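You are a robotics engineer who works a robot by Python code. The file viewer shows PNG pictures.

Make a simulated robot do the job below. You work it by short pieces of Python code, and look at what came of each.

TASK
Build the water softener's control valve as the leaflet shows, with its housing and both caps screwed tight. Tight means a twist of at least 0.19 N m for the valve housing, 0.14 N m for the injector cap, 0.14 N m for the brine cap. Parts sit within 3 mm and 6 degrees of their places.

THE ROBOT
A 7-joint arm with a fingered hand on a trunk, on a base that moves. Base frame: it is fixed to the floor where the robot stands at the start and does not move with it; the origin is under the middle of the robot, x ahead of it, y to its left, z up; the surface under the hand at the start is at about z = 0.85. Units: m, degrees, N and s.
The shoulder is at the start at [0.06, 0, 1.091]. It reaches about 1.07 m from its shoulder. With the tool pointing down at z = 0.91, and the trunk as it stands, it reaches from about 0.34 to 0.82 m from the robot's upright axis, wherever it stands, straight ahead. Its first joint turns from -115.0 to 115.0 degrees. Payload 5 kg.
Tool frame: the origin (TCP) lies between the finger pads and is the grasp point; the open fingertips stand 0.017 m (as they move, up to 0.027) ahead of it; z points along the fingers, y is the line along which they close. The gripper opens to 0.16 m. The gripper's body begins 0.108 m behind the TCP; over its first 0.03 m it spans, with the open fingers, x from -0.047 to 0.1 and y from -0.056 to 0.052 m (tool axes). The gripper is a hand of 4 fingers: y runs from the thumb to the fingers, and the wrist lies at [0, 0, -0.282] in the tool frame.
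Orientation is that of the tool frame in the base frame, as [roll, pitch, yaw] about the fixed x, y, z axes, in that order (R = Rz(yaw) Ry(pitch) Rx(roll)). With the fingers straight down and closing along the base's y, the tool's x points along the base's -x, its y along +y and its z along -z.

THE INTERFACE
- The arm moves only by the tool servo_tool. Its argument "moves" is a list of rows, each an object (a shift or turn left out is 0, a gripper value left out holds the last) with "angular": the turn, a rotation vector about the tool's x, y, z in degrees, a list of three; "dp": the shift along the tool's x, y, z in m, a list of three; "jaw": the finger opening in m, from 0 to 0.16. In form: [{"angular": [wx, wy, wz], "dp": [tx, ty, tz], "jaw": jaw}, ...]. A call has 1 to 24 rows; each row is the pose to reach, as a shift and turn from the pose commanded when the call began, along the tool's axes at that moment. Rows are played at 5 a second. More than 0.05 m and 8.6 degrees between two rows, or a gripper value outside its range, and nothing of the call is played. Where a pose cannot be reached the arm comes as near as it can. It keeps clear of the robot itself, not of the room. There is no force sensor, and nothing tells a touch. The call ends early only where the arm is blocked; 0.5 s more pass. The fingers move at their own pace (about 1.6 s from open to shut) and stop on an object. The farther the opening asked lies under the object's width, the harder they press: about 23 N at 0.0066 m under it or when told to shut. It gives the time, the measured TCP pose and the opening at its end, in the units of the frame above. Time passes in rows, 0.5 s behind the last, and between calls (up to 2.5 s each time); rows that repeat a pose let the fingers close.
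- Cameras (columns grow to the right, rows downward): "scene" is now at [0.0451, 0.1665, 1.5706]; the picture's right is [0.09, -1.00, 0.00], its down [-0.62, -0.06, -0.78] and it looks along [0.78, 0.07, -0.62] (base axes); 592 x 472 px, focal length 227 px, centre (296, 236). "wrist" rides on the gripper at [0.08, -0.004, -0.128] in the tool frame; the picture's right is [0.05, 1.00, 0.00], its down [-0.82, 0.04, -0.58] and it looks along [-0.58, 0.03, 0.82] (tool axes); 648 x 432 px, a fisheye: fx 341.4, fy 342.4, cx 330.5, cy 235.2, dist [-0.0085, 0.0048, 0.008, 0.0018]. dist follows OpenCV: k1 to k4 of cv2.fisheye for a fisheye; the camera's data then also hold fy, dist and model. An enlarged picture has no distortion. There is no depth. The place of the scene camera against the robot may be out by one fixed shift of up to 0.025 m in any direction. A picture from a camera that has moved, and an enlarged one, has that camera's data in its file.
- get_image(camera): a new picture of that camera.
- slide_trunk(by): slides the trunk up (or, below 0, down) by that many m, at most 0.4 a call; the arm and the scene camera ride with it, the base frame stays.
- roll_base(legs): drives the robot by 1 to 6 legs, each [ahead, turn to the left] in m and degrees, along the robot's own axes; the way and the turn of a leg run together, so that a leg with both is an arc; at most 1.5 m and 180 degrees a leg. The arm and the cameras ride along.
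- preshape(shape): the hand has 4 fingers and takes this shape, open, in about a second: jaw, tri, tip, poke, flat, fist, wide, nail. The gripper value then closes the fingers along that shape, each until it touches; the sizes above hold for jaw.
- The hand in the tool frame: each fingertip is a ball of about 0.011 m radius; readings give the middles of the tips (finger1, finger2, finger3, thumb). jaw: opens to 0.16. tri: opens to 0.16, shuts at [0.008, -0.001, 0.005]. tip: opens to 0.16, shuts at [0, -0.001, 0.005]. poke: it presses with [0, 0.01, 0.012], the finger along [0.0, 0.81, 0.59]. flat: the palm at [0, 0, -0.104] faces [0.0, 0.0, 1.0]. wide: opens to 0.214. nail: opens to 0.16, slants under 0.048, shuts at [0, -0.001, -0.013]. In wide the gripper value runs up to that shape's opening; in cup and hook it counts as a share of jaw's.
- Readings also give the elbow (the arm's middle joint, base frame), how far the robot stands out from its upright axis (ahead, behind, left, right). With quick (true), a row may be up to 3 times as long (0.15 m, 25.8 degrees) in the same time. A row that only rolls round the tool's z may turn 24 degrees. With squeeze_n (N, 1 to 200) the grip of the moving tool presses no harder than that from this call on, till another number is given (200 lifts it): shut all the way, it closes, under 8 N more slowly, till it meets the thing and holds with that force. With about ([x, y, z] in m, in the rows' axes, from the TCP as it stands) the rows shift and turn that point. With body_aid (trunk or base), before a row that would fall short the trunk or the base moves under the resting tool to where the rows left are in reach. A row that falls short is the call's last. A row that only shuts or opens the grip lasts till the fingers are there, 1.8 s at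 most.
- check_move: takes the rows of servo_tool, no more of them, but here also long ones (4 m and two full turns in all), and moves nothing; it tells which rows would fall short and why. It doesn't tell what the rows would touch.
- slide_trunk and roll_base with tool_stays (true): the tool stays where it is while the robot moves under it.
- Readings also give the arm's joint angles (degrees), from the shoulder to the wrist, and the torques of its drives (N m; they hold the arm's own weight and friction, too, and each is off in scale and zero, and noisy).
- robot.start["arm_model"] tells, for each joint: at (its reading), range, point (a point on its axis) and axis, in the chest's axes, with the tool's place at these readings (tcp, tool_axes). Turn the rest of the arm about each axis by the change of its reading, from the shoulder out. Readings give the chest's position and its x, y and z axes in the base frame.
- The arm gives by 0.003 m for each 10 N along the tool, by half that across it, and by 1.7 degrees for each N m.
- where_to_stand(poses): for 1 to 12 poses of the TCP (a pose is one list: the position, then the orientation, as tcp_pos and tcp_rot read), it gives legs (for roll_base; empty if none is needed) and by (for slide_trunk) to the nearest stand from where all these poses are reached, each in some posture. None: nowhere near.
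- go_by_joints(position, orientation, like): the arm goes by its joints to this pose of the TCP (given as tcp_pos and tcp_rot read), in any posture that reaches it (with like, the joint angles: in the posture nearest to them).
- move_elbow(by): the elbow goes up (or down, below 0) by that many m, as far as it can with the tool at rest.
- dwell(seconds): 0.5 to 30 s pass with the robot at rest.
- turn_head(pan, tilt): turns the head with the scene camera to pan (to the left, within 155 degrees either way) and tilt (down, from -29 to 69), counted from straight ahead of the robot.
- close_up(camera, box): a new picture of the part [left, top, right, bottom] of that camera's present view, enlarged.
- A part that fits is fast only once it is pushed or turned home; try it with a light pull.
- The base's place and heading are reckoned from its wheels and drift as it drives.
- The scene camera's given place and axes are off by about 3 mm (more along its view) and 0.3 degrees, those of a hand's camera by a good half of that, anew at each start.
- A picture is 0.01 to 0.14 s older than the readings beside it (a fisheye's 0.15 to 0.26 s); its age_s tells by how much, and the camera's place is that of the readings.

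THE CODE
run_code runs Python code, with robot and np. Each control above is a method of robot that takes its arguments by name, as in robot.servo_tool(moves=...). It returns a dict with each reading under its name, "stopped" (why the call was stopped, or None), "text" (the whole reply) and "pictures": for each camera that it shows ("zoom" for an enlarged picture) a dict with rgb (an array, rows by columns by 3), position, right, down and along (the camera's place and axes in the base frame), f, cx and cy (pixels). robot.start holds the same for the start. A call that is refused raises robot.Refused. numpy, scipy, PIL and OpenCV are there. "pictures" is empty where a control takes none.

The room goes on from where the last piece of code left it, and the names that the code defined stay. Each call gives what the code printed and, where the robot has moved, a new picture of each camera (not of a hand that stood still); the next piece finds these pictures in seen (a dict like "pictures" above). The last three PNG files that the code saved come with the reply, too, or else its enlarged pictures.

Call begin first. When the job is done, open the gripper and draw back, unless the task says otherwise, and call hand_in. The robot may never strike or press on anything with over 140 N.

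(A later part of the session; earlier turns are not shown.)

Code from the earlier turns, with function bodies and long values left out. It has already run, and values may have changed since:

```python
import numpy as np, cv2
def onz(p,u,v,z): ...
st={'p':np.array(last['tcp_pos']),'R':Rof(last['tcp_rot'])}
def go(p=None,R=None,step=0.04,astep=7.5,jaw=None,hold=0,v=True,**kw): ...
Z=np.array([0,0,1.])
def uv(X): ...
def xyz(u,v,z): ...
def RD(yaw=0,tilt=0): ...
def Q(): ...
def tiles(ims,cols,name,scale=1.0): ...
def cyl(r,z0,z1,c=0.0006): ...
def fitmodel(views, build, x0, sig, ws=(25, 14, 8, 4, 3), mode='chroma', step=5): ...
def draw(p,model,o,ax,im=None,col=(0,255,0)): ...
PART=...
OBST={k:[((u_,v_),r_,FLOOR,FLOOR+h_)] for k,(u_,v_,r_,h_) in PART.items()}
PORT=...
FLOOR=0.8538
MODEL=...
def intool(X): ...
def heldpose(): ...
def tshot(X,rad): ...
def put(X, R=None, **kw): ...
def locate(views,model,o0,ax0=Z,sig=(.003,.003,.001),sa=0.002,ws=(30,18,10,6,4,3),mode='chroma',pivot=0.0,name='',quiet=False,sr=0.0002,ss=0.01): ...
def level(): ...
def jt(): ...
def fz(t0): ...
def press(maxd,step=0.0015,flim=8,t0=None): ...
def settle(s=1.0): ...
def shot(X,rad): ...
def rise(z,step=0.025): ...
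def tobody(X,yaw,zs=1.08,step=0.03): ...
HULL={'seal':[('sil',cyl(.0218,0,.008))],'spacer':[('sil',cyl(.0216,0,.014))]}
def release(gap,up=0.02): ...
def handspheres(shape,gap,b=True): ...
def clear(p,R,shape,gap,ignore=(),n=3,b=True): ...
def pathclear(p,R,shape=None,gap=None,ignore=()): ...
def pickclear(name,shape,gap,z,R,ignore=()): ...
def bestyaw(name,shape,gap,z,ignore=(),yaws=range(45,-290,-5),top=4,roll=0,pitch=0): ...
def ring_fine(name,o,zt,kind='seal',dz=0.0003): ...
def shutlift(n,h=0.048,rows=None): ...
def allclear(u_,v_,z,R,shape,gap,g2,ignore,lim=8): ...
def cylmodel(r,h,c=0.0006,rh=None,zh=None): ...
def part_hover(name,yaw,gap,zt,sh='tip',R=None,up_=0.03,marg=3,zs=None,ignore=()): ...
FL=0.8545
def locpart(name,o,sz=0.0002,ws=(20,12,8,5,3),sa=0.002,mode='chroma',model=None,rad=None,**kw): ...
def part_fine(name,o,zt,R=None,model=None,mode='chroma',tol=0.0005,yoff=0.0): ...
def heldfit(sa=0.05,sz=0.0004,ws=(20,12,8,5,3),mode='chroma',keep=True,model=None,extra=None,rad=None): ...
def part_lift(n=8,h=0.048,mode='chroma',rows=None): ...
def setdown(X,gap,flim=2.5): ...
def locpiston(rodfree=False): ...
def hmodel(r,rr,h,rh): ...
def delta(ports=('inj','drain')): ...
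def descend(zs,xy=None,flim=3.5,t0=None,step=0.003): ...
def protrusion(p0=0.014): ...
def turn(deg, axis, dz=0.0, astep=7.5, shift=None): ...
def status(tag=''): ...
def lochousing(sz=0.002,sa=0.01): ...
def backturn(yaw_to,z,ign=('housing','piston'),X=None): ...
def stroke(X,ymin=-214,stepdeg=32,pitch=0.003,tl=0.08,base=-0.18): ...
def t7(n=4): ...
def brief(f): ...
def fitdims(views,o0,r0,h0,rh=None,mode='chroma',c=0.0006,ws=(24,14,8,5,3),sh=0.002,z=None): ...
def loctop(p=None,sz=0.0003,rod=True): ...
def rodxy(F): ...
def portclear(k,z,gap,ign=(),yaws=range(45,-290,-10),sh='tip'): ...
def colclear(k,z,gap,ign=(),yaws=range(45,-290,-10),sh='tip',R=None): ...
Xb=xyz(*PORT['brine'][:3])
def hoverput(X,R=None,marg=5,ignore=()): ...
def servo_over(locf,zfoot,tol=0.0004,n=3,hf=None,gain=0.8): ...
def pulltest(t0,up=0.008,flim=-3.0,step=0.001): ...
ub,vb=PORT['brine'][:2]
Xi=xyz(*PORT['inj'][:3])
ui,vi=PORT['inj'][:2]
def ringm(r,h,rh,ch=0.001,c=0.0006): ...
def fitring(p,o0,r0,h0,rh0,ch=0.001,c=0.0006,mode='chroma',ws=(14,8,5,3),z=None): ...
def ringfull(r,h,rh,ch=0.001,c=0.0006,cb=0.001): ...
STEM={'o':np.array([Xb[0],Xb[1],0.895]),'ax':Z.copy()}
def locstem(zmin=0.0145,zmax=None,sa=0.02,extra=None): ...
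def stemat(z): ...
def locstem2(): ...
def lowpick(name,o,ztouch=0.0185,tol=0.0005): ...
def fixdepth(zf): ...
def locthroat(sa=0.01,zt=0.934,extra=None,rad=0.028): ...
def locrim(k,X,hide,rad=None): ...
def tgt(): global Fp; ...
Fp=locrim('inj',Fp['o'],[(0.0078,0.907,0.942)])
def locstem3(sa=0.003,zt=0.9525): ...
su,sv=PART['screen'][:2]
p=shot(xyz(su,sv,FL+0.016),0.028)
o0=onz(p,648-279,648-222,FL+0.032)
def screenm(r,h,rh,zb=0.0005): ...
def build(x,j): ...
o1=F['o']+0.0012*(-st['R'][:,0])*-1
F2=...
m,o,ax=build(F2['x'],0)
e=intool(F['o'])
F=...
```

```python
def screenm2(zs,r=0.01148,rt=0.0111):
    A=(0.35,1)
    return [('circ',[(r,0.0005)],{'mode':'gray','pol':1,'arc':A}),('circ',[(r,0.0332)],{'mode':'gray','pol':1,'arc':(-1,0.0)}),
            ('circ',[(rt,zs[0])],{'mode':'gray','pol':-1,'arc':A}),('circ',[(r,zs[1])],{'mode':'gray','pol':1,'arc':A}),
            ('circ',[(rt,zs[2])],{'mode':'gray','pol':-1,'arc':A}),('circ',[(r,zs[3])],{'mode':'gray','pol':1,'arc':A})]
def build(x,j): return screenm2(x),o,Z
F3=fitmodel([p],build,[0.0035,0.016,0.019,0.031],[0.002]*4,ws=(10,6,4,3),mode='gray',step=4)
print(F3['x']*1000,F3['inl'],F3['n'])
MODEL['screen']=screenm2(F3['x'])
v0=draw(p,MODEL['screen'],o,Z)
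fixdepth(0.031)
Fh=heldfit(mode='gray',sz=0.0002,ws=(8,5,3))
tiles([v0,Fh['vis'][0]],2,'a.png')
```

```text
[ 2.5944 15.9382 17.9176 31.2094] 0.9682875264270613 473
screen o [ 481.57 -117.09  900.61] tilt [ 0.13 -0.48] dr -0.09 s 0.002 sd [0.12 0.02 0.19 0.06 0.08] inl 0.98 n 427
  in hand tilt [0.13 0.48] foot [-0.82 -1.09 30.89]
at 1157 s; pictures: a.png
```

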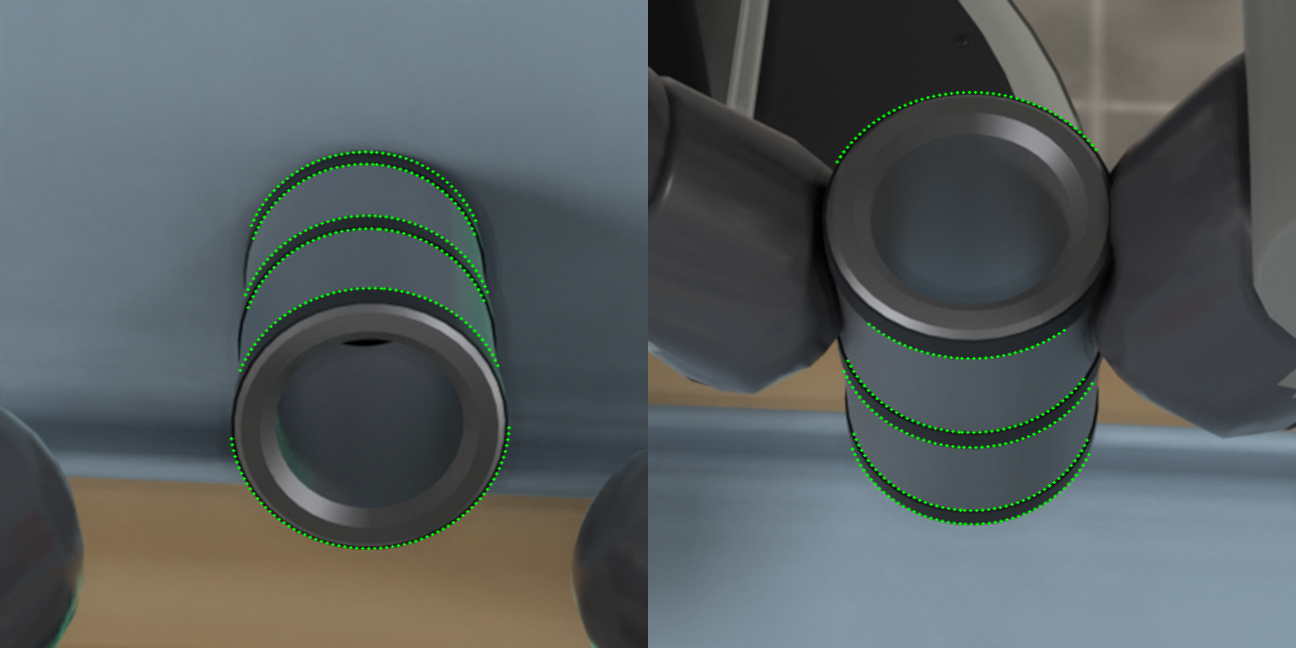

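```python
print(colclear('inj',0.907+0.031,0.0188,('throat','port_inj','yellow'),yaws=range(-125,-155,-5)))
tobody(Xi,-138,zs=1.10)
hoverput(np.array([Xi[0],Xi[1],0.972]))
Fh=heldfit(mode='gray',sz=0.0002,ws=(8,5,3))
HI=[(0.0078,0.907,0.942)]
Fp=locrim('inj',np.array([Fp['o'][0],Fp['o'][1],Xi[2]]),HI)
o=np.array([Fp['o'][0],Fp['o'][1],0.9264])
p=tshot(o,0.026)
Fy=locate(p,[('sil',cyl(0.007,0,0.0146),{'zmin':0.002}),('circ',[(0.00436,0.0136)],{'mode':'gray'})],o,sig=(0.002,0.002,0.0002),sa=0.01,pivot=0.013,name='yellow')
NOZOFF=Fy['o']+0.0146*Fy['ax']-Fp['o']; NOZOFF[2]=0; print(uv(NOZOFF)*1000)
tiles([Fp['vis'][0],Fy['vis'][0],Fh['vis'][0]],3,'a.png',0.7); status()
```

```text
{-125: (25.0, 'body', 'th'), -130: (23.9, 'purple', 'f2'), -135: (20.7, 'purple', 'f2'), -140: (17.5, 'purple', 'f2'), -145: (14.3, 'purple', 'f2'), -150: (11.3, 'purple', 'f2')}
screen o [ 742.45 -593.56  972.12] tilt [ 1.88 -2.13] dr -0.07 s 0.002 sd [0.08 0.08 0.19 0.07 0.07] inl 0.98 n 403
  in hand tilt [0.1  3.32] foot [-0.58 -1.64 30.76]
inj o [ 743.06 -595.87  906.96] tilt [-0.01 -0.01] dr -0.00 s -0.000 sd [0.03 0.04 0.1  0.11 0.11] inl 0.86 n 144
yellow o [ 742.72 -595.99  926.43] tilt [-0.11 -0.01] dr 0.10 s 0.015 sd [0.08 0.08 0.2  0.43 0.44] inl 1.00 n 80
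[-0.3698 -0.1166  0.    ]
 yaw -138 z 1002.9 err [-0.2  1.1 -0.9] [0.1 0.1 0.2] T [ -1.69 -30.14  -4.61 -15.76   0.12   0.3   -0.17] gap 0.0187
at 1167 s; pictures: scene, wrist, a.png
```

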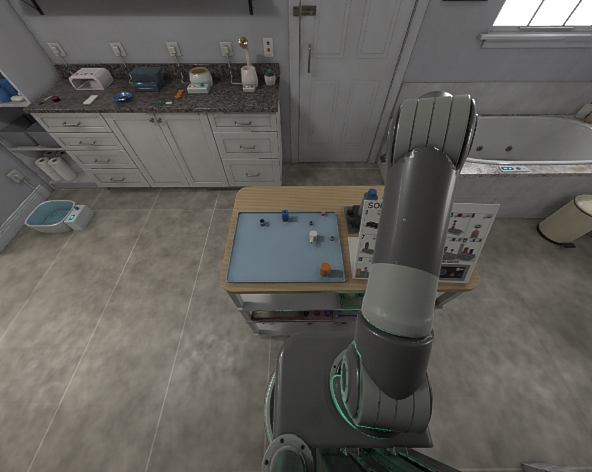

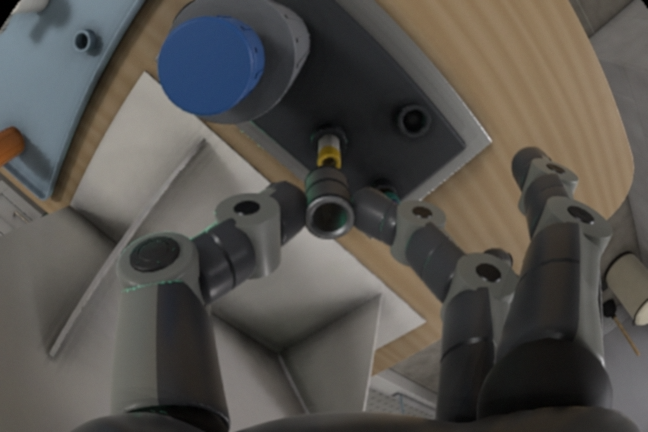

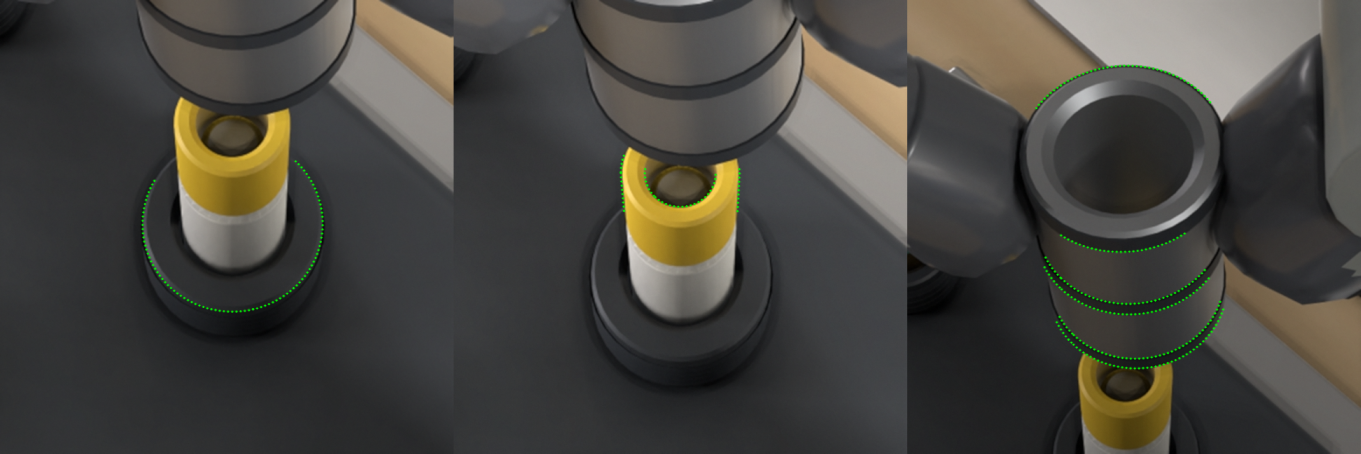

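```python
put(np.array([Fp['o'][0],Fp['o'][1],0.945])+0.7*NOZOFF,level(),step=0.008,v=False)
Fh=heldfit(mode='gray',sz=0.0002,ws=(8,5,3))
def tgt():
    global Fp
    Fp=locrim('inj',Fp['o'],HI); F=dict(Fp); F['o']=Fp['o']+NOZOFF*0.7; return F
Fx=servo_over(tgt,None,tol=0.0004,gain=0.7)
tiles([Fx['vis'][0],Fh['vis'][0]],2,'a.png',0.8); status()
```

```text
screen o [ 742.78 -595.92  945.09] tilt [ 0.12 -0.07] dr -0.07 s 0.002 sd [0.08 0.09 0.19 0.07 0.07] inl 0.98 n 390
  in hand tilt [0.14 3.45] foot [-0.57 -1.67 30.67]
inj o [ 742.73 -595.81  906.96] tilt [-0.01 -0.01] dr -0.01 s -0.001 sd [0.03 0.04 0.1  0.11 0.11] inl 0.89 n 156
  e [-0.31  0.03]
 yaw -138 z 975.8 err [-0.2  1.3 -1.1] [ 0.1 -0.1 -0. ] T [ -1.69 -30.14  -5.06 -14.89   0.09   0.2   -0.15] gap 0.0187
at 1169 s; pictures: scene, wrist, a.png
```

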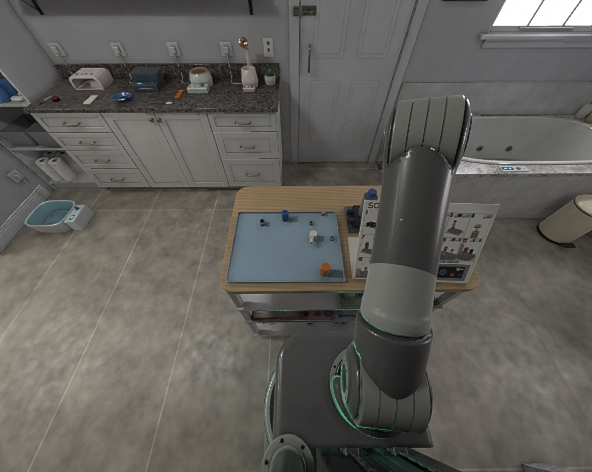

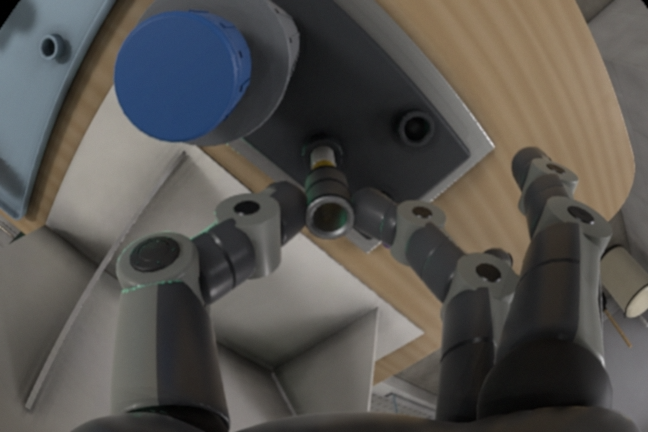

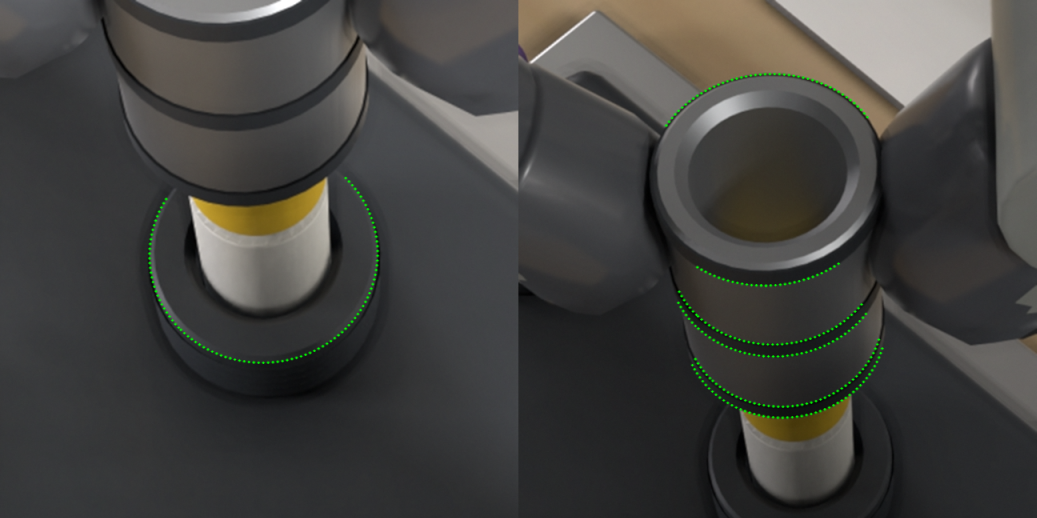

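```python
settle(); t0=jt()
d=press(0.010,step=0.002,flim=2.5,t0=t0)
if fz(t0)<2.5: d=press(0.024,step=0.003,flim=2.5,t0=t0)
if fz(t0)<2.5: d=press(0.008,step=0.001,flim=5,t0=t0)
print(heldpose()[0])
p=shot(heldpose()[0]+0.015*Z,0.03); status()
```

```text
down 2.0  zerr -1.3  F -0.3 gap 0.0187
down 4.0  zerr -0.6  F 0.7 gap 0.0186
down 6.0  zerr -1.0  F 0.2 gap 0.0186
down 8.0  zerr 0.6  F 0.1 gap 0.0186
down 10.0  zerr -0.2  F 0.4 gap 0.0186
down 3.0  zerr -1.0  F -0.9 gap 0.0186
down 6.0  zerr -1.8  F -0.6 gap 0.0186
down 9.0  zerr -1.2  F -0.6 gap 0.0186
down 12.0  zerr -1.5  F -0.2 gap 0.0186
down 15.0  zerr -1.3  F -1.1 gap 0.0186
down 18.0  zerr -1.9  F 0.2 gap 0.0182
down 21.0  zerr -0.9  F -0.9 gap 0.0169
down 24.0  zerr -0.8  F -0.6 gap 0.0169
down 1.0  zerr -0.2  F -0.5 gap 0.0178
down 2.0  zerr -0.4  F 0.2 gap 0.0181
down 3.0  zerr -0.8  F 1.3 gap 0.0181
down 4.0  zerr -0.1  F 2.4 gap 0.0182
down 5.0  zerr 1.4  F 4.1 gap 0.0182
down 6.0  zerr 2.3  F 4.6 gap 0.0188
down 7.0  zerr 3.0  F 6.3 gap 0.0188
[ 0.9514 -0.0405  0.9041]
 yaw -138 z 934.8 err [-0.4  0.5  3. ] [ 0.1 -0.1 -0. ] T [ -2.5  -27.07  -3.78 -11.79   0.18   0.32  -0.16] gap 0.0189
at 1180 s; pictures: scene, wrist, 1763_zoom.png
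```

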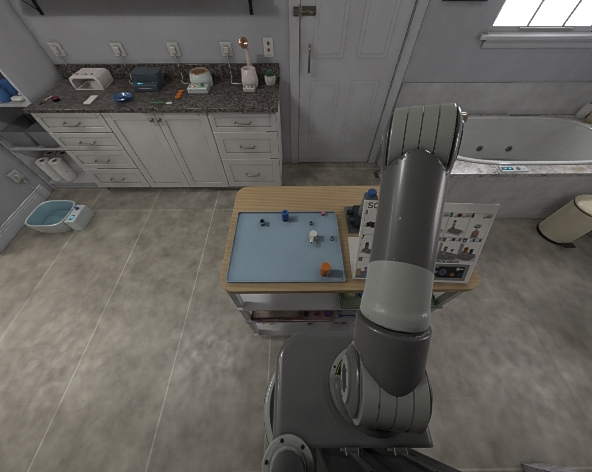

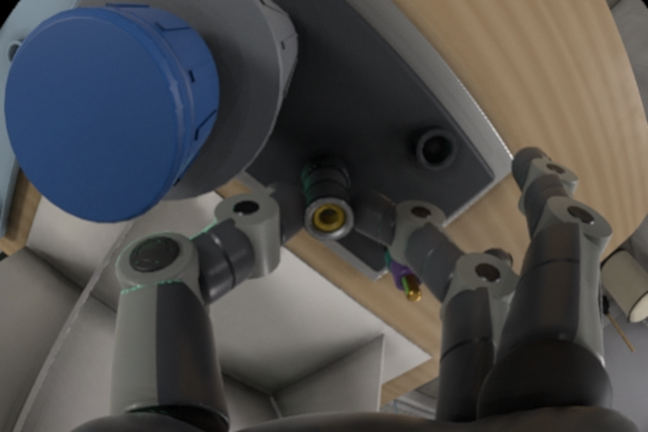

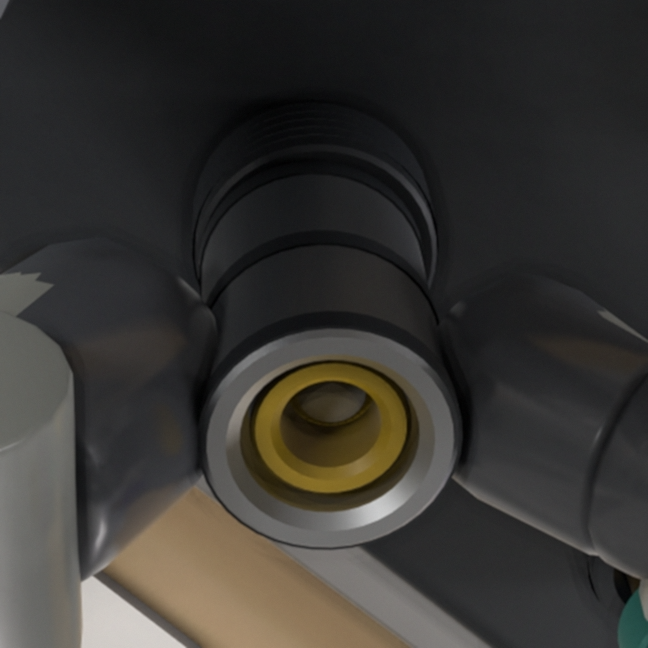

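```python
go(st['p']+0.0035*Z,v=False); print(fz(t0))
release(0.034,0.03)
OBST['screen']=[((ui,vi),0.0117,0.907,0.9415)]
HI=[(0.0118,0.907,0.9415)]
o=np.array([Fp['o'][0],Fp['o'][1],0.907])
p=shot(o+0.015*Z,0.03)
Fs=locate(p,MODEL['screen'],o,sig=(0.002,0.002,0.0002),sa=0.03,pivot=0.01,name='screen',mode='gray',ws=(8,5,3))
top=Fs['o']+0.0339*Fs['ax']
Fy=locate(p,[('circ',[(0.0069,-0.0003)],{'mode':'chroma','arc':(-1,0.3)}),('circ',[(0.00436,-0.001)],{'mode':'gray','arc':(0.3,1)})],top-0.002*Z,sig=(0.0002,0.0002,0.003),sa=0.002,name='yellow top',ws=(14,8,5,3))
tiles([Fs['vis'][0],Fy['vis'][0]],2,'a.png')
```

```text
1.7586612041341265
screen o [ 742.83 -596.01  907.05] tilt [-0.04 -0.2 ] dr -0.09 s 0.004 sd [0.06 0.07 0.2  0.08 0.07] inl 0.88 n 382
yellow top o [ 743.06 -596.36  939.37] tilt [0.01 0.01] dr 0.03 s -0.005 sd [0.13 0.15 0.38 0.11 0.11] inl 0.88 n 97
at 1184 s; pictures: scene, wrist, a.png
```

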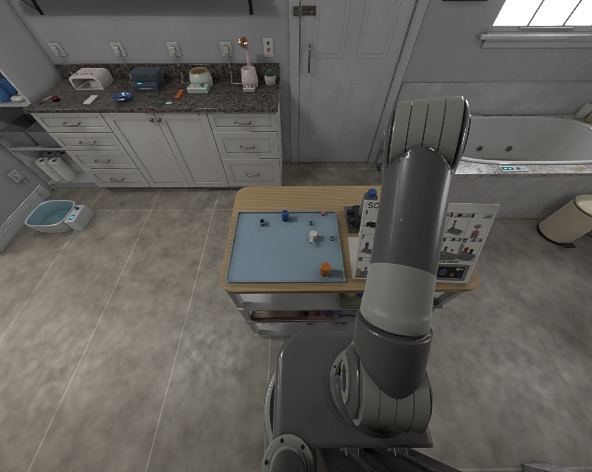

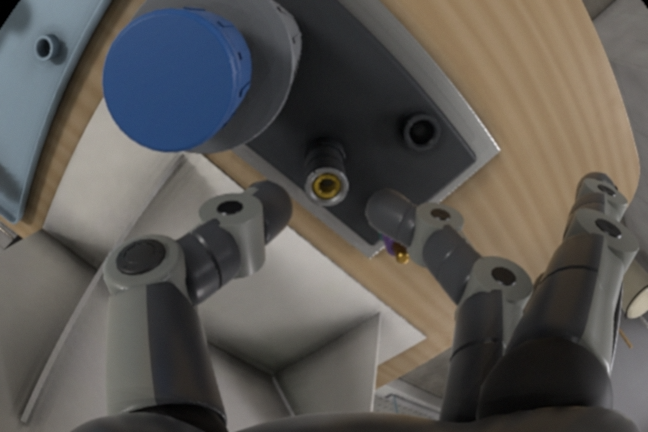

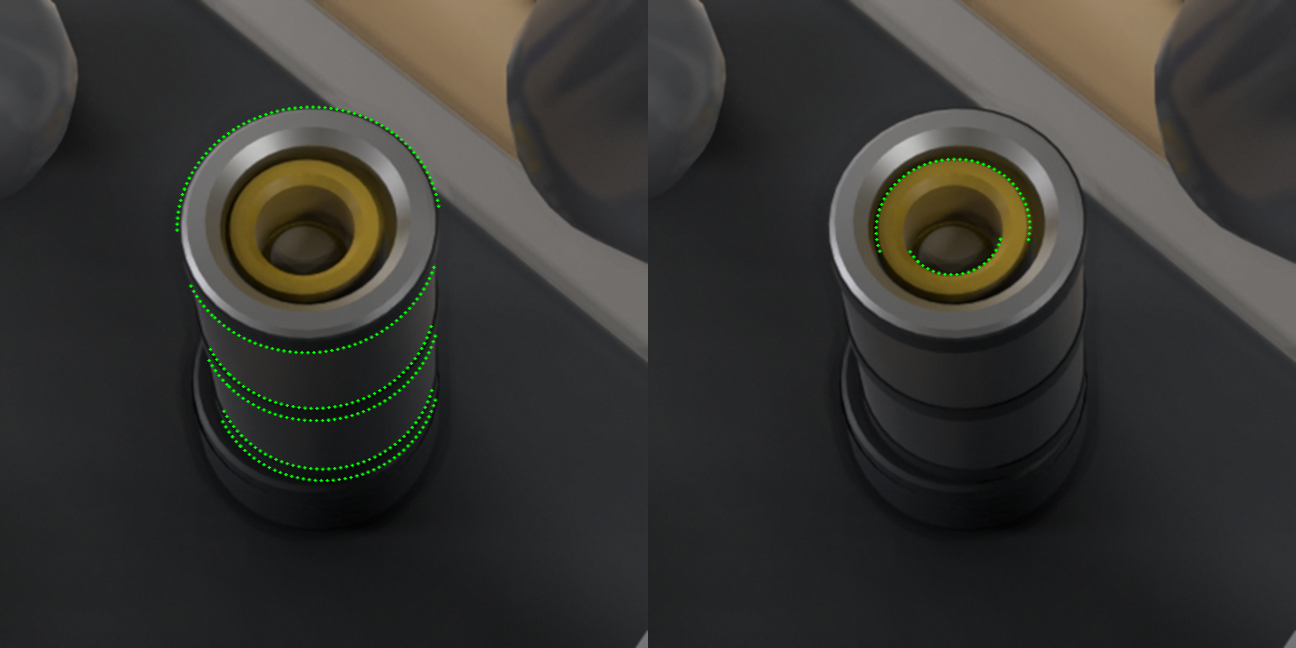

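```python
rise(1.10)
def scan(k,z,gap,ign,yaws=range(45,-300,-5),b=True):
    u_,v_=PORT[k][:2]
    return {y:clear(xyz(u_,v_,z),RD(y),'tip',gap,ignore=ign,n=1,b=b)[0] for y in yaws}
ii=('port_inj','screen','throat','yellow'); ib=('port_brine','stem','teal','purple')
A0=scan('inj',0.9465,0.046,ii); B0=scan('brine',0.9435,0.042,ib)
OBST['x1']=[((ub,vb),0.015,0.895,0.945)]
A1=scan('inj',0.9465,0.046,ii); OBST.pop('x1')
OBST['x2']=[((ui,vi),0.0173,0.895,0.948)]
B1=scan('brine',0.9435,0.042,ib); OBST.pop('x2')
for y in A0: print(y,'| inj',A0[y],A1[y][:2],'| brine',B0[y],B1[y][:2])
```

```text
45 | inj (-6.9, 'leaf', 'f1') (-6.9, 'leaf') | brine (17.9, 'screen', 'f2') (11.6, 'x2')
40 | inj (-1.6, 'leaf', 'f1') (-1.6, 'leaf') | brine (14.1, 'screen', 'f2') (7.8, 'x2')
35 | inj (3.8, 'knob', 'f3') (3.8, 'knob') | brine (10.4, 'screen', 'f2') (4.0, 'x2')
30 | inj (-2.3, 'knob', 'f3') (-2.3, 'knob') | brine (6.8, 'screen', 'f2') (-0.2, 'x2')
25 | inj (-8.1, 'knob', 'f3') (-8.1, 'knob') | brine (3.4, 'screen', 'f2') (-4.1, 'x2')
20 | inj (-14.9, 'housing', 'f3b') (-14.9, 'housing') | brine (-3.1, 'housing', 'f3') (-7.2, 'x2')
15 | inj (-20.5, 'housing', 'f3b') (-20.5, 'housing') | brine (-12.4, 'housing', 'f3') (-12.4, 'housing')
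10 | inj (-24.9, 'housing', 'f3b') (-24.9, 'housing') | brine (-22.1, 'housing', 'f3') (-22.1, 'housing')
5 | inj (-28.5, 'housing', 'f3b') (-28.5, 'housing') | brine (-27.8, 'housing', 'f3') (-27.8, 'housing')
0 | inj (-27.9, 'housing', 'f3b') (-27.9, 'housing') | brine (-23.4, 'housing', 'f3') (-23.4, 'housing')
-5 | inj (-23.4, 'housing', 'f3b') (-23.4, 'housing') | brine (-13.8, 'housing', 'f3') (-13.8, 'housing')
-10 | inj (-20.7, 'housing', 'f2') (-20.7, 'housing') | brine (-7.8, 'housing', 'f1') (-12.6, 'x2')
-15 | inj (-21.9, 'housing', 'f2') (-21.9, 'housing') | brine (-18.3, 'housing', 'f1') (-18.3, 'housing')
-20 | inj (-21.1, 'housing', 'f2') (-21.1, 'housing') | brine (-26.5, 'housing', 'f1') (-26.5, 'housing')
-25 | inj (-22.7, 'housing', 'f1b') (-22.7, 'housing') | brine (-26.3, 'housing', 'f1') (-26.3, 'housing')
-30 | inj (-27.3, 'housing', 'f1b') (-27.3, 'housing') | brine (-17.9, 'housing', 'f1') (-17.9, 'housing')
-35 | inj (-28.8, 'housing', 'f1b') (-28.8, 'housing') | brine (-8.5, 'housing', 'f1') (-8.5, 'housing')
-40 | inj (-25.8, 'housing', 'f1b') (-25.8, 'housing') | brine (1.3, 'housing', 'f1') (1.3, 'housing')
-45 | inj (-21.7, 'housing', 'f1b') (-21.7, 'housing') | brine (11.4, 'housing', 'f1') (11.4, 'housing')
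-50 | inj (-15.1, 'housing', 'f1b') (-15.1, 'housing') | brine (20.8, 'housing', 'f1') (15.9, 'x2')
-55 | inj (-9.5, 'knob', 'f1') (-9.5, 'knob') | brine (24.8, 'screen', 'f2') (19.2, 'x2')
-60 | inj (-3.8, 'knob', 'f1') (-3.8, 'knob') | brine (28.1, 'screen', 'f2') (22.5, 'x2')
-65 | inj (2.2, 'knob', 'f1') (2.2, 'knob') | brine (28.6, 'port_drain', 'f2') (25.7, 'x2')
-70 | inj (7.7, 'knob', 'f1b') (7.7, 'knob') | brine (28.8, 'port_drain', 'f2') (28.7, 'x2')
-75 | inj (12.7, 'knob', 'f1') (12.7, 'knob') | brine (29.3, 'port_drain', 'f2') (29.3, 'port_drain')
-80 | inj (17.9, 'knob', 'f1') (17.9, 'knob') | brine (29.9, 'port_drain', 'f2') (29.9, 'port_drain')
-85 | inj (23.0, 'knob', 'f1') (23.0, 'knob') | brine (30.8, 'port_drain', 'f2') (30.8, 'port_drain')
-90 | inj (27.3, 'knob', 'f1') (27.3, 'knob') | brine (31.0, 'body', 'f2') (31.0, 'body')
-95 | inj (31.8, 'knob', 'f1') (31.8, 'knob') | brine (31.0, 'body', 'f2') (31.0, 'body')
-100 | inj (32.2, 'port_drain', 'f2') (32.2, 'port_drain') | brine (31.0, 'body', 'f2') (31.0, 'body')
-105 | inj (31.5, 'port_drain', 'f2') (31.5, 'port_drain') | brine (31.0, 'body', 'f2') (29.1, 'x2')
-110 | inj (31.0, 'port_drain', 'f2') (31.0, 'port_drain') | brine (31.0, 'body', 'f2') (26.3, 'x2')
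-115 | inj (30.8, 'port_drain', 'f2') (28.1, 'x1') | brine (29.1, 'screen', 'th') (23.5, 'x2')
-120 | inj (30.7, 'port_drain', 'f2') (24.8, 'x1') | brine (26.2, 'screen', 'th') (20.6, 'x2')
-125 | inj (28.3, 'purple', 'f2') (21.4, 'x1') | brine (23.3, 'screen', 'th') (17.7, 'x2')
-130 | inj (24.9, 'purple', 'f2') (17.9, 'x1') | brine (20.4, 'screen', 'th') (14.7, 'x2')
-135 | inj (21.5, 'purple', 'f2') (14.4, 'x1') | brine (17.6, 'screen', 'th') (11.1, 'x2')
-140 | inj (18.1, 'purple', 'f2') (10.9, 'x1') | brine (14.7, 'screen', 'th') (7.6, 'x2')
-145 | inj (14.6, 'purple', 'f2') (7.0, 'x1') | brine (11.3, 'screen', 'th') (4.0, 'x2')
-150 | inj (10.9, 'purple', 'f2') (3.2, 'x1') | brine (8.2, 'screen', 'th') (0.6, 'x2')
-155 | inj (7.4, 'purple', 'f2') (-0.4, 'x1') | brine (5.2, 'screen', 'th') (-2.7, 'x2')
-160 | inj (3.2, 'stem', 'f2') (-3.5, 'x1') | brine (2.7, 'screen', 'th') (-5.6, 'x2')
-165 | inj (-2.2, 'housing', 'th') (-5.8, 'x1') | brine (0.6, 'screen', 'th') (-7.9, 'x2')
-170 | inj (-8.2, 'housing', 'th') (-8.2, 'housing') | brine (-0.9, 'screen', 'th') (-9.4, 'x2')
-175 | inj (-14.1, 'housing', 'th') (-14.1, 'housing') | brine (-1.7, 'screen', 'th') (-9.9, 'x2')
-180 | inj (-17.3, 'housing', 'th') (-17.3, 'housing') | brine (-1.9, 'screen', 'th') (-9.9, 'x2')
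-185 | inj (-21.7, 'housing', 'th') (-21.7, 'housing') | brine (-1.6, 'screen', 'th') (-9.8, 'x2')
-190 | inj (-23.8, 'housing', 'th') (-23.8, 'housing') | brine (-0.8, 'screen', 'th') (-9.3, 'x2')
-195 | inj (-23.8, 'housing', 'th') (-23.8, 'housing') | brine (0.8, 'screen', 'th') (-7.7, 'x2')
-200 | inj (-23.8, 'housing', 'th') (-23.8, 'housing') | brine (2.9, 'screen', 'th') (-5.3, 'x2')
-205 | inj (-22.4, 'housing', 'th') (-22.4, 'housing') | brine (5.5, 'screen', 'th') (-2.3, 'x2')
-210 | inj (-18.2, 'housing', 'th') (-18.2, 'housing') | brine (8.5, 'screen', 'th') (0.9, 'x2')
-215 | inj (-15.1, 'housing', 'th') (-15.1, 'housing') | brine (11.7, 'screen', 'th') (4.4, 'x2')
-220 | inj (-9.3, 'housing', 'th') (-9.3, 'housing') | brine (15.0, 'screen', 'th') (7.9, 'x2')
-225 | inj (-3.3, 'housing', 'th') (-3.3, 'housing') | brine (17.9, 'screen', 'th') (11.5, 'x2')
-230 | inj (2.8, 'housing', 'th') (2.8, 'housing') | brine (20.8, 'screen', 'th') (15.1, 'x2')
-235 | inj (8.8, 'housing', 'th') (8.8, 'housing') | brine (23.6, 'screen', 'th') (18.0, 'x2')
-240 | inj (14.5, 'housing', 'th') (14.5, 'housing') | brine (26.5, 'screen', 'th') (20.9, 'x2')
-245 | inj (19.8, 'housing', 'th') (19.8, 'housing') | brine (27.0, 'port_drain', 'th') (23.8, 'x2')
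-250 | inj (24.7, 'housing', 'th') (24.7, 'housing') | brine (27.3, 'port_drain', 'th') (26.6, 'x2')
-255 | inj (29.2, 'housing', 'th') (29.2, 'housing') | brine (27.7, 'port_drain', 'th') (27.7, 'port_drain')
-260 | inj (33.2, 'housing', 'th') (33.2, 'housing') | brine (28.4, 'port_drain', 'th') (28.4, 'port_drain')
-265 | inj (33.5, 'body', 'th') (33.5, 'body') | brine (29.3, 'port_drain', 'th') (29.3, 'port_drain')
-270 | inj (26.7, 'leaf', 'f3') (26.7, 'leaf') | brine (30.4, 'port_drain', 'th') (30.4, 'port_drain')
-275 | inj (16.6, 'leaf', 'f3') (16.6, 'leaf') | brine (30.5, 'body', 'th') (30.5, 'body')
-280 | inj (7.5, 'leaf', 'f3') (7.5, 'leaf') | brine (30.5, 'body', 'th') (30.5, 'body')
-285 | inj (-2.6, 'leaf', 'f3') (-2.6, 'leaf') | brine (30.5, 'body', 'th') (30.5, 'body')
-290 | inj (-6.4, 'leaf', 'f3') (-6.4, 'leaf') | brine (30.5, 'body', 'th') (28.4, 'x2')
-295 | inj (2.3, 'leaf', 'f3') (2.3, 'leaf') | brine (30.5, 'body', 'th') (25.3, 'x2')
at 1186 s; pictures: scene, wrist
```

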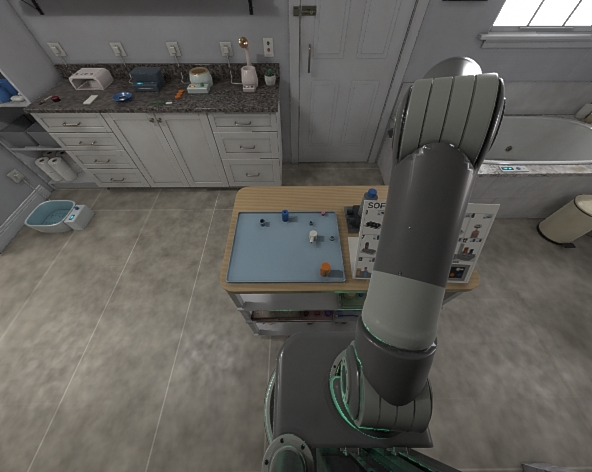

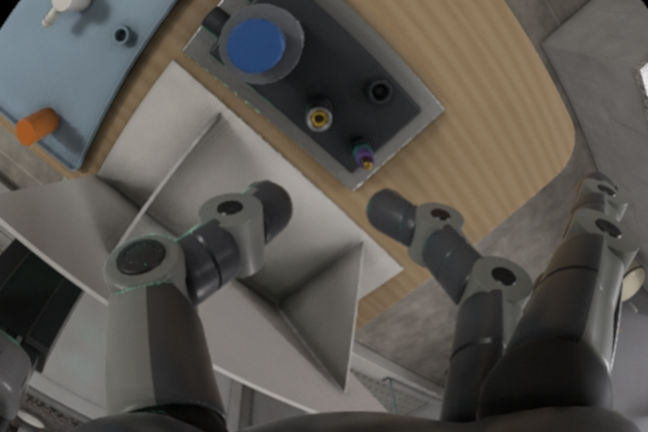

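```python
print(bestyaw('bcap','tip',0.044,FLOOR+0.048,top=6))
part_hover('bcap',-75,0.044,0.048,up_=0.03,zs=1.10)
cu,cv=PART['bcap'][:2]
F=locpart('bcap',xyz(cu,cv,FL),ws=(30,20,12,8,5,3))
tiles(F['vis'],1,'a.png'); status()
```

```text
[(37.1, -180, 'cups', 'f3b'), (30.5, -155, 'rimF', 'f2'), (29.1, -30, 'rimF', 'f2'), (25.4, -220, 'rimF', 'th'), (25.2, 15, 'cups', 'f3b'), (25.0, -130, 'rimF', 'f2')]
q [-20.1, 48.2, -4.8, 79.3, -12.5, 62.0, -17.1] elbow [ 0.44   -0.2605  1.4178]
bcap o [ 766.25 -176.49  854.54] tilt [-0.02 -0.04] dr -0.02 s 0.007 sd [0.04 0.09 0.19 0.06 0.06] inl 0.75 n 339
 yaw -75 z 931.8 err [-1.1  1.  -1.8] [-0.1 -0.1 -0.1] T [ -2.07 -31.87  -1.13 -15.2    0.07   0.24  -0.18] gap 0.0419
at 1193 s; pictures: scene, wrist, a.png
```

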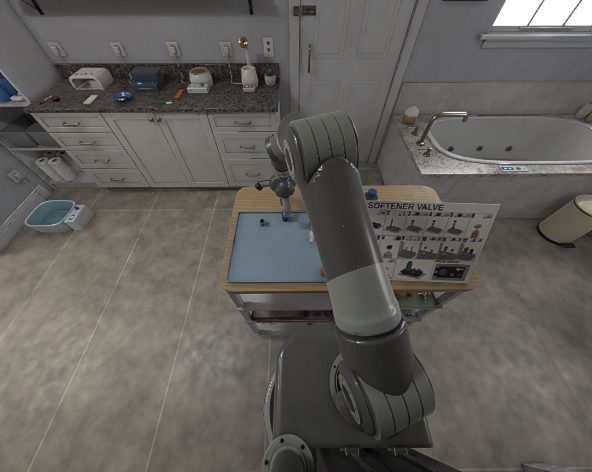

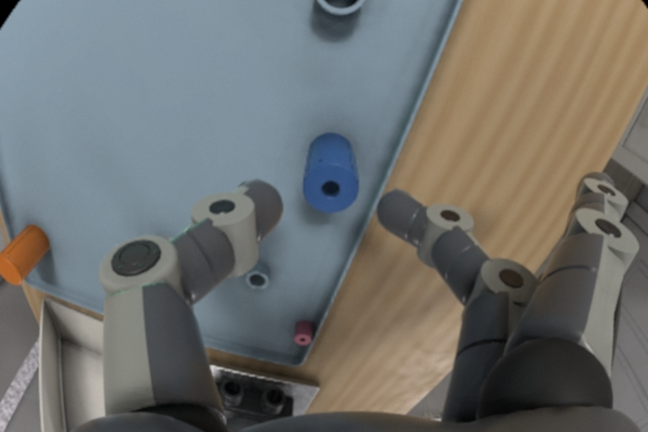

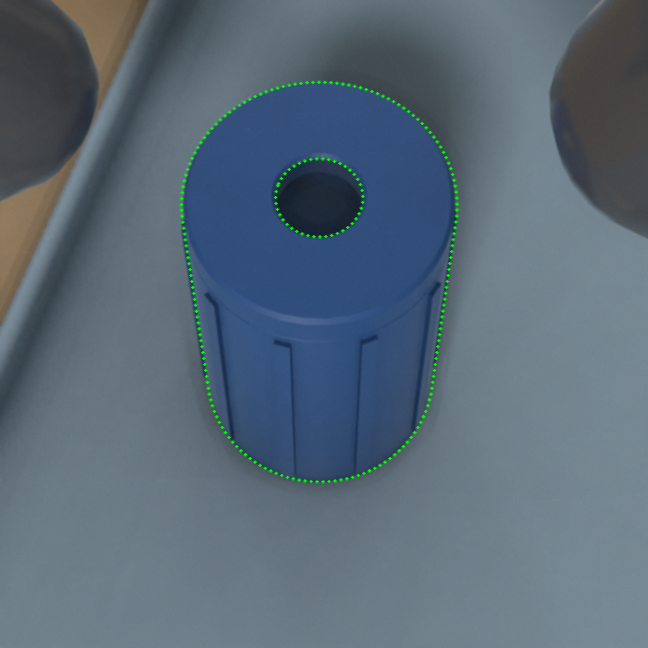

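```python
print(pickclear('bcap','tip',0.044,FLOOR+0.047,st['R']))
PART['bcap']=(cu,cv,0.0148,0.0495)
F=part_fine('bcap',F['o'],0.047)
e=intool(F['o']); print(e*1000)
if abs(e[0])<0.0008:
    F=part_lift(10,0.048); status()
```

```text
(22.1, 'rimF', 'f2')
bcap o [ 766.2  -177.65  854.58] tilt [-0.06 -0.08] dr -0.00 s 0.010 sd [0.04 0.11 0.19 0.06 0.07] inl 0.73 n 343
[-1.1057 -0.3432  0.    ]
bcap o [ 766.06 -177.77  854.58] tilt [-0.04 -0.09] dr -0.01 s 0.011 sd [0.04 0.11 0.19 0.06 0.07] inl 0.74 n 346
[-0.3005 -0.2417  0.    ]
gap 0.0419 [[29.4, 125.2, -15.3], [0.3, 32.2, 6.3], [-30.6, 125.2, -15.3], [0.5, -33.7, 5.3]]
[-0.3005 -0.2417 46.9208]
gap 0.023 [[30.0, 94.0, 5.1], [0.3, 22.4, 6.3], [-30.2, 94.2, 4.7], [0.2, -22.9, 4.0]]
bcap o [ 766.52 -177.77  901.22] tilt [1.55 0.43] dr 0.00 s 0.007 sd [0.07 0.19 0.32 0.07 0.1 ] inl 0.88 n 256
  in hand tilt [0.02 1.61] foot [-0.42  0.21 46.28]
 yaw -75 z 947.5 err [-0.6  2.4 -0.1] [-0.1 -0.1 -0.1] T [ -1.82 -32.47  -1.34 -15.21   0.13   0.28  -0.21] gap 0.023
at 1201 s; pictures: scene, wrist, a.png, b.png
```

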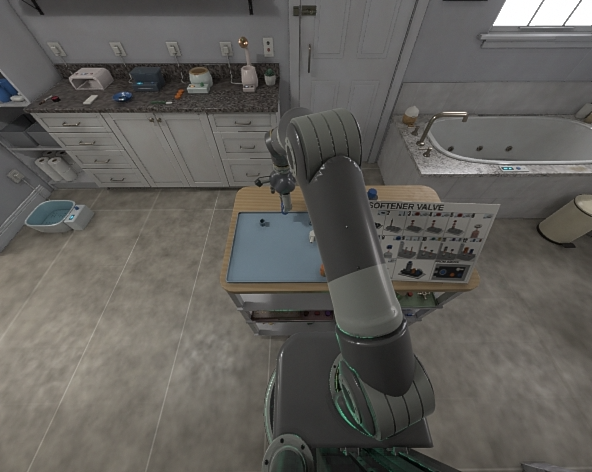

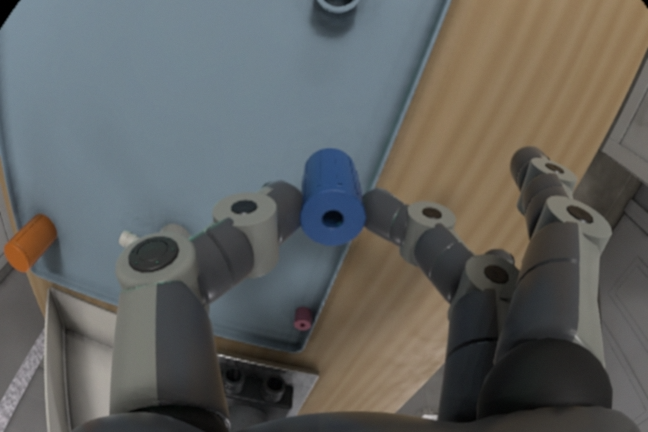

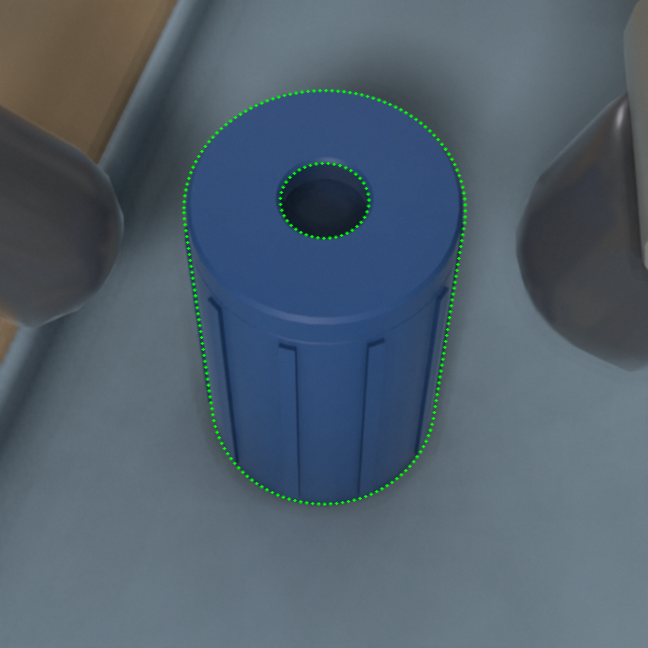

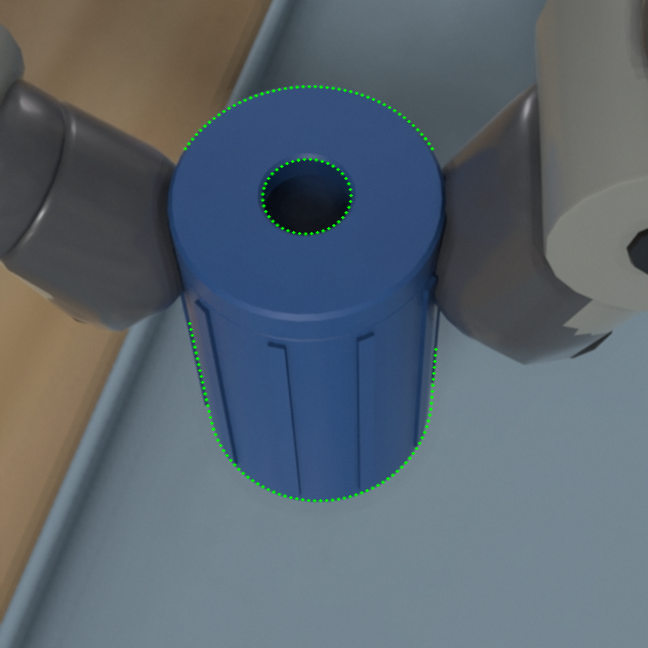

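```python
fixdepth(0.0468)
tobody(Xb,-62,zs=1.13)
hoverput(np.array([Xb[0],Xb[1],0.995]))
Fh=heldfit(sz=0.0002); fixdepth(0.0468)
HB=[(0.0096,0.918,0.927),(0.0085,0.926,0.941),(0.0064,0.907,0.919),(0.0042,0.94,0.953)]
STK=[('sil',cyl(0.00378,0.0317,0.0573,0.0008),{'zmin':0.05}),('sil',cyl(0.00935,0.0232,0.03165)),('sil',cyl(0.0081,0.03165,0.046),{'zmin':0.035})]
def locstack(sa=0.003):
    p=tshot(STEM['o']+0.033*Z,0.03)
    F=locate(p,STK,STEM['o'],STEM['ax'],sig=(0.002,0.002,0.0002),sa=sa,pivot=0.03,name='stack',ws=(24,14,8,5,3))
    STEM.update(o=F['o'],ax=F['ax'])
    F=dict(F); F['o']=stemat(0.925)
    return F
Fs=locstack(0.01)
Fp=locrim('brine',np.array([Fs['o'][0],Fs['o'][1],Xb[2]]),HB)
print(uv(Fs['o']-Fp['o'])*1000, uv(stemat(0.9525)-Fp['o'])*1000)
tiles([Fs['vis'][0],Fp['vis'][0],Fh['vis'][0]],3,'a.png',0.7); status(); Q()
```

```text
bcap o [ 743.04 -652.68  995.15] tilt [-0.06 -0.3 ] dr 0.02 s 0.009 sd [0.07 0.1  0.19 0.07 0.09] inl 0.91 n 253
  in hand tilt [-0.22  1.42] foot [-0.5   0.45 46.66]
stack o [ 744.26 -653.81  895.03] tilt [0.29 0.1 ] dr 0.06 s 0.003 sd [0.05 0.06 0.2  0.24 0.32] inl 0.98 n 129
brine o [ 744.5  -654.04  906.86] tilt [ 0. -0.] dr 0.06 s 0.006 sd [0.07 0.09 0.1  0.11 0.11] inl 0.69 n 62
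[-0.0897  0.2797 18.1422] [ 0.0482  0.3268 45.6422]
 yaw -62 z 1041.8 err [ 0.5  1.6 -1.5] [ 0.  -0.1 -0. ] T [ -2.49 -31.12  -2.13 -16.63   0.22   0.43  -0.15] gap 0.0228
q [20.6, 41.6, -9.2, 74.0, -12.8, 75.4, -80.1] elbow [ 0.4089 -0.4711  1.4558]
at 1210 s; pictures: scene, wrist, a.png
```

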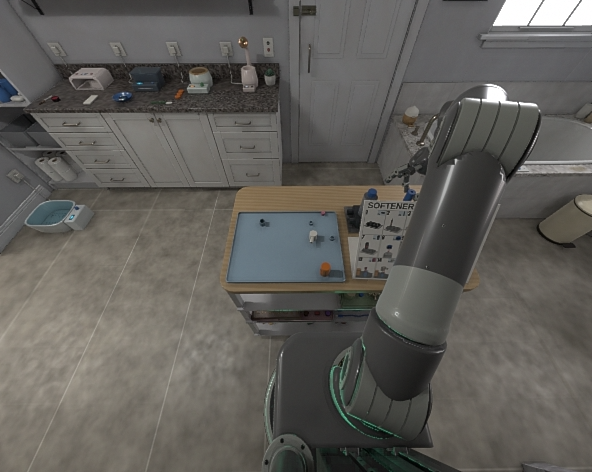

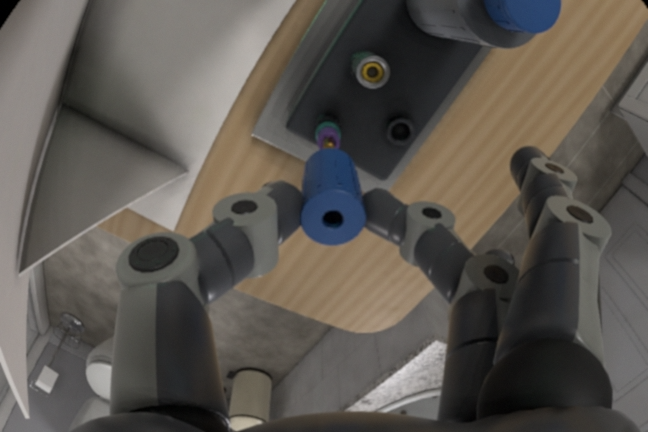

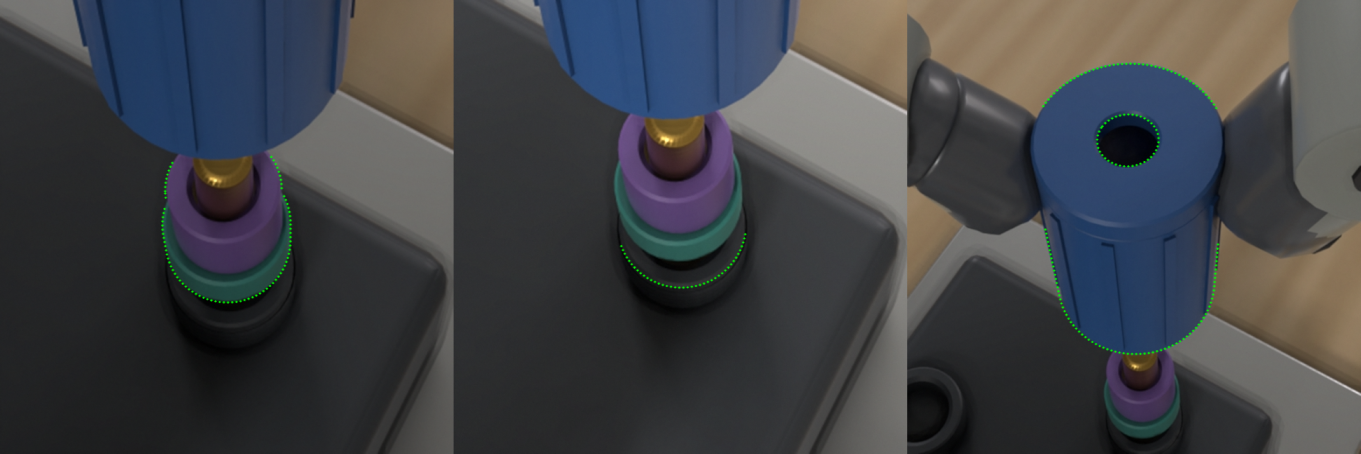

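```python
put(np.array([Fp['o'][0],Fp['o'][1],0.956]),level(),step=0.012,v=False)
def tgt():
    global Fp
    Fp=locrim('brine',Fp['o'],HB); return Fp
Fh=heldfit(sz=0.0002); fixdepth(0.0468)
Fs=locstack(); Fp=tgt(); print('stack-cap',uv(Fs['o']-heldpose()[0])*1000,'port-cap',uv(Fp['o']-heldpose()[0])*1000)
X=0.5*(Fs['o']+Fp['o'])
put(np.array([X[0],X[1],0.945]),step=0.006,v=False)
Fs=locstack(); Fp=tgt(); print('stack-cap',uv(Fs['o']-heldpose()[0])*1000,'port-cap',uv(Fp['o']-heldpose()[0])*1000)
tiles([Fs['vis'][0],Fp['vis'][0],Fh['vis'][0]],3,'a.png',0.7); status()
```

```text
bcap o [ 744.42 -654.    956.15] tilt [-0.06 -0.14] dr 0.03 s 0.010 sd [0.07 0.1  0.19 0.08 0.08] inl 0.80 n 256
  in hand tilt [-0.32  1.3 ] foot [-0.49  0.41 46.65]
stack o [ 745.55 -653.81  895.04] tilt [0.3  0.12] dr 0.07 s 0.002 sd [0.06 0.08 0.2  0.17 0.17] inl 0.99 n 79
brine o [ 745.77 -653.88  906.86] tilt [0. 0.] dr -0.03 s -0.003 sd [0.04 0.08 0.1  0.11 0.11] inl 0.87 n 71
stack-cap [  1.2482   0.3116 -30.9989] port-cap [  1.3149   0.1776 -49.1419]
stack o [ 745.14 -653.32  895.04] tilt [0.3  0.12] dr 0.00 s 0.000 sd [0.07 0.1  0.2  0.17 0.17] inl 1.00 n 61
brine o [ 745.39 -653.54  906.86] tilt [-0.  0.] dr -0.01 s -0.001 sd [0.05 0.06 0.1  0.11 0.11] inl 0.80 n 83
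stack-cap [ -0.4426   0.5583 -20.    ] port-cap [ -0.3523   0.2685 -38.1438]
 yaw -62 z 991.8 err [-1.4  1.5 -0.1] [ 0.  -0.1 -0.2] T [ -1.7  -32.07  -2.23 -16.35   0.25   0.37  -0.16] gap 0.0229
at 1214 s; pictures: scene, wrist, a.png
```

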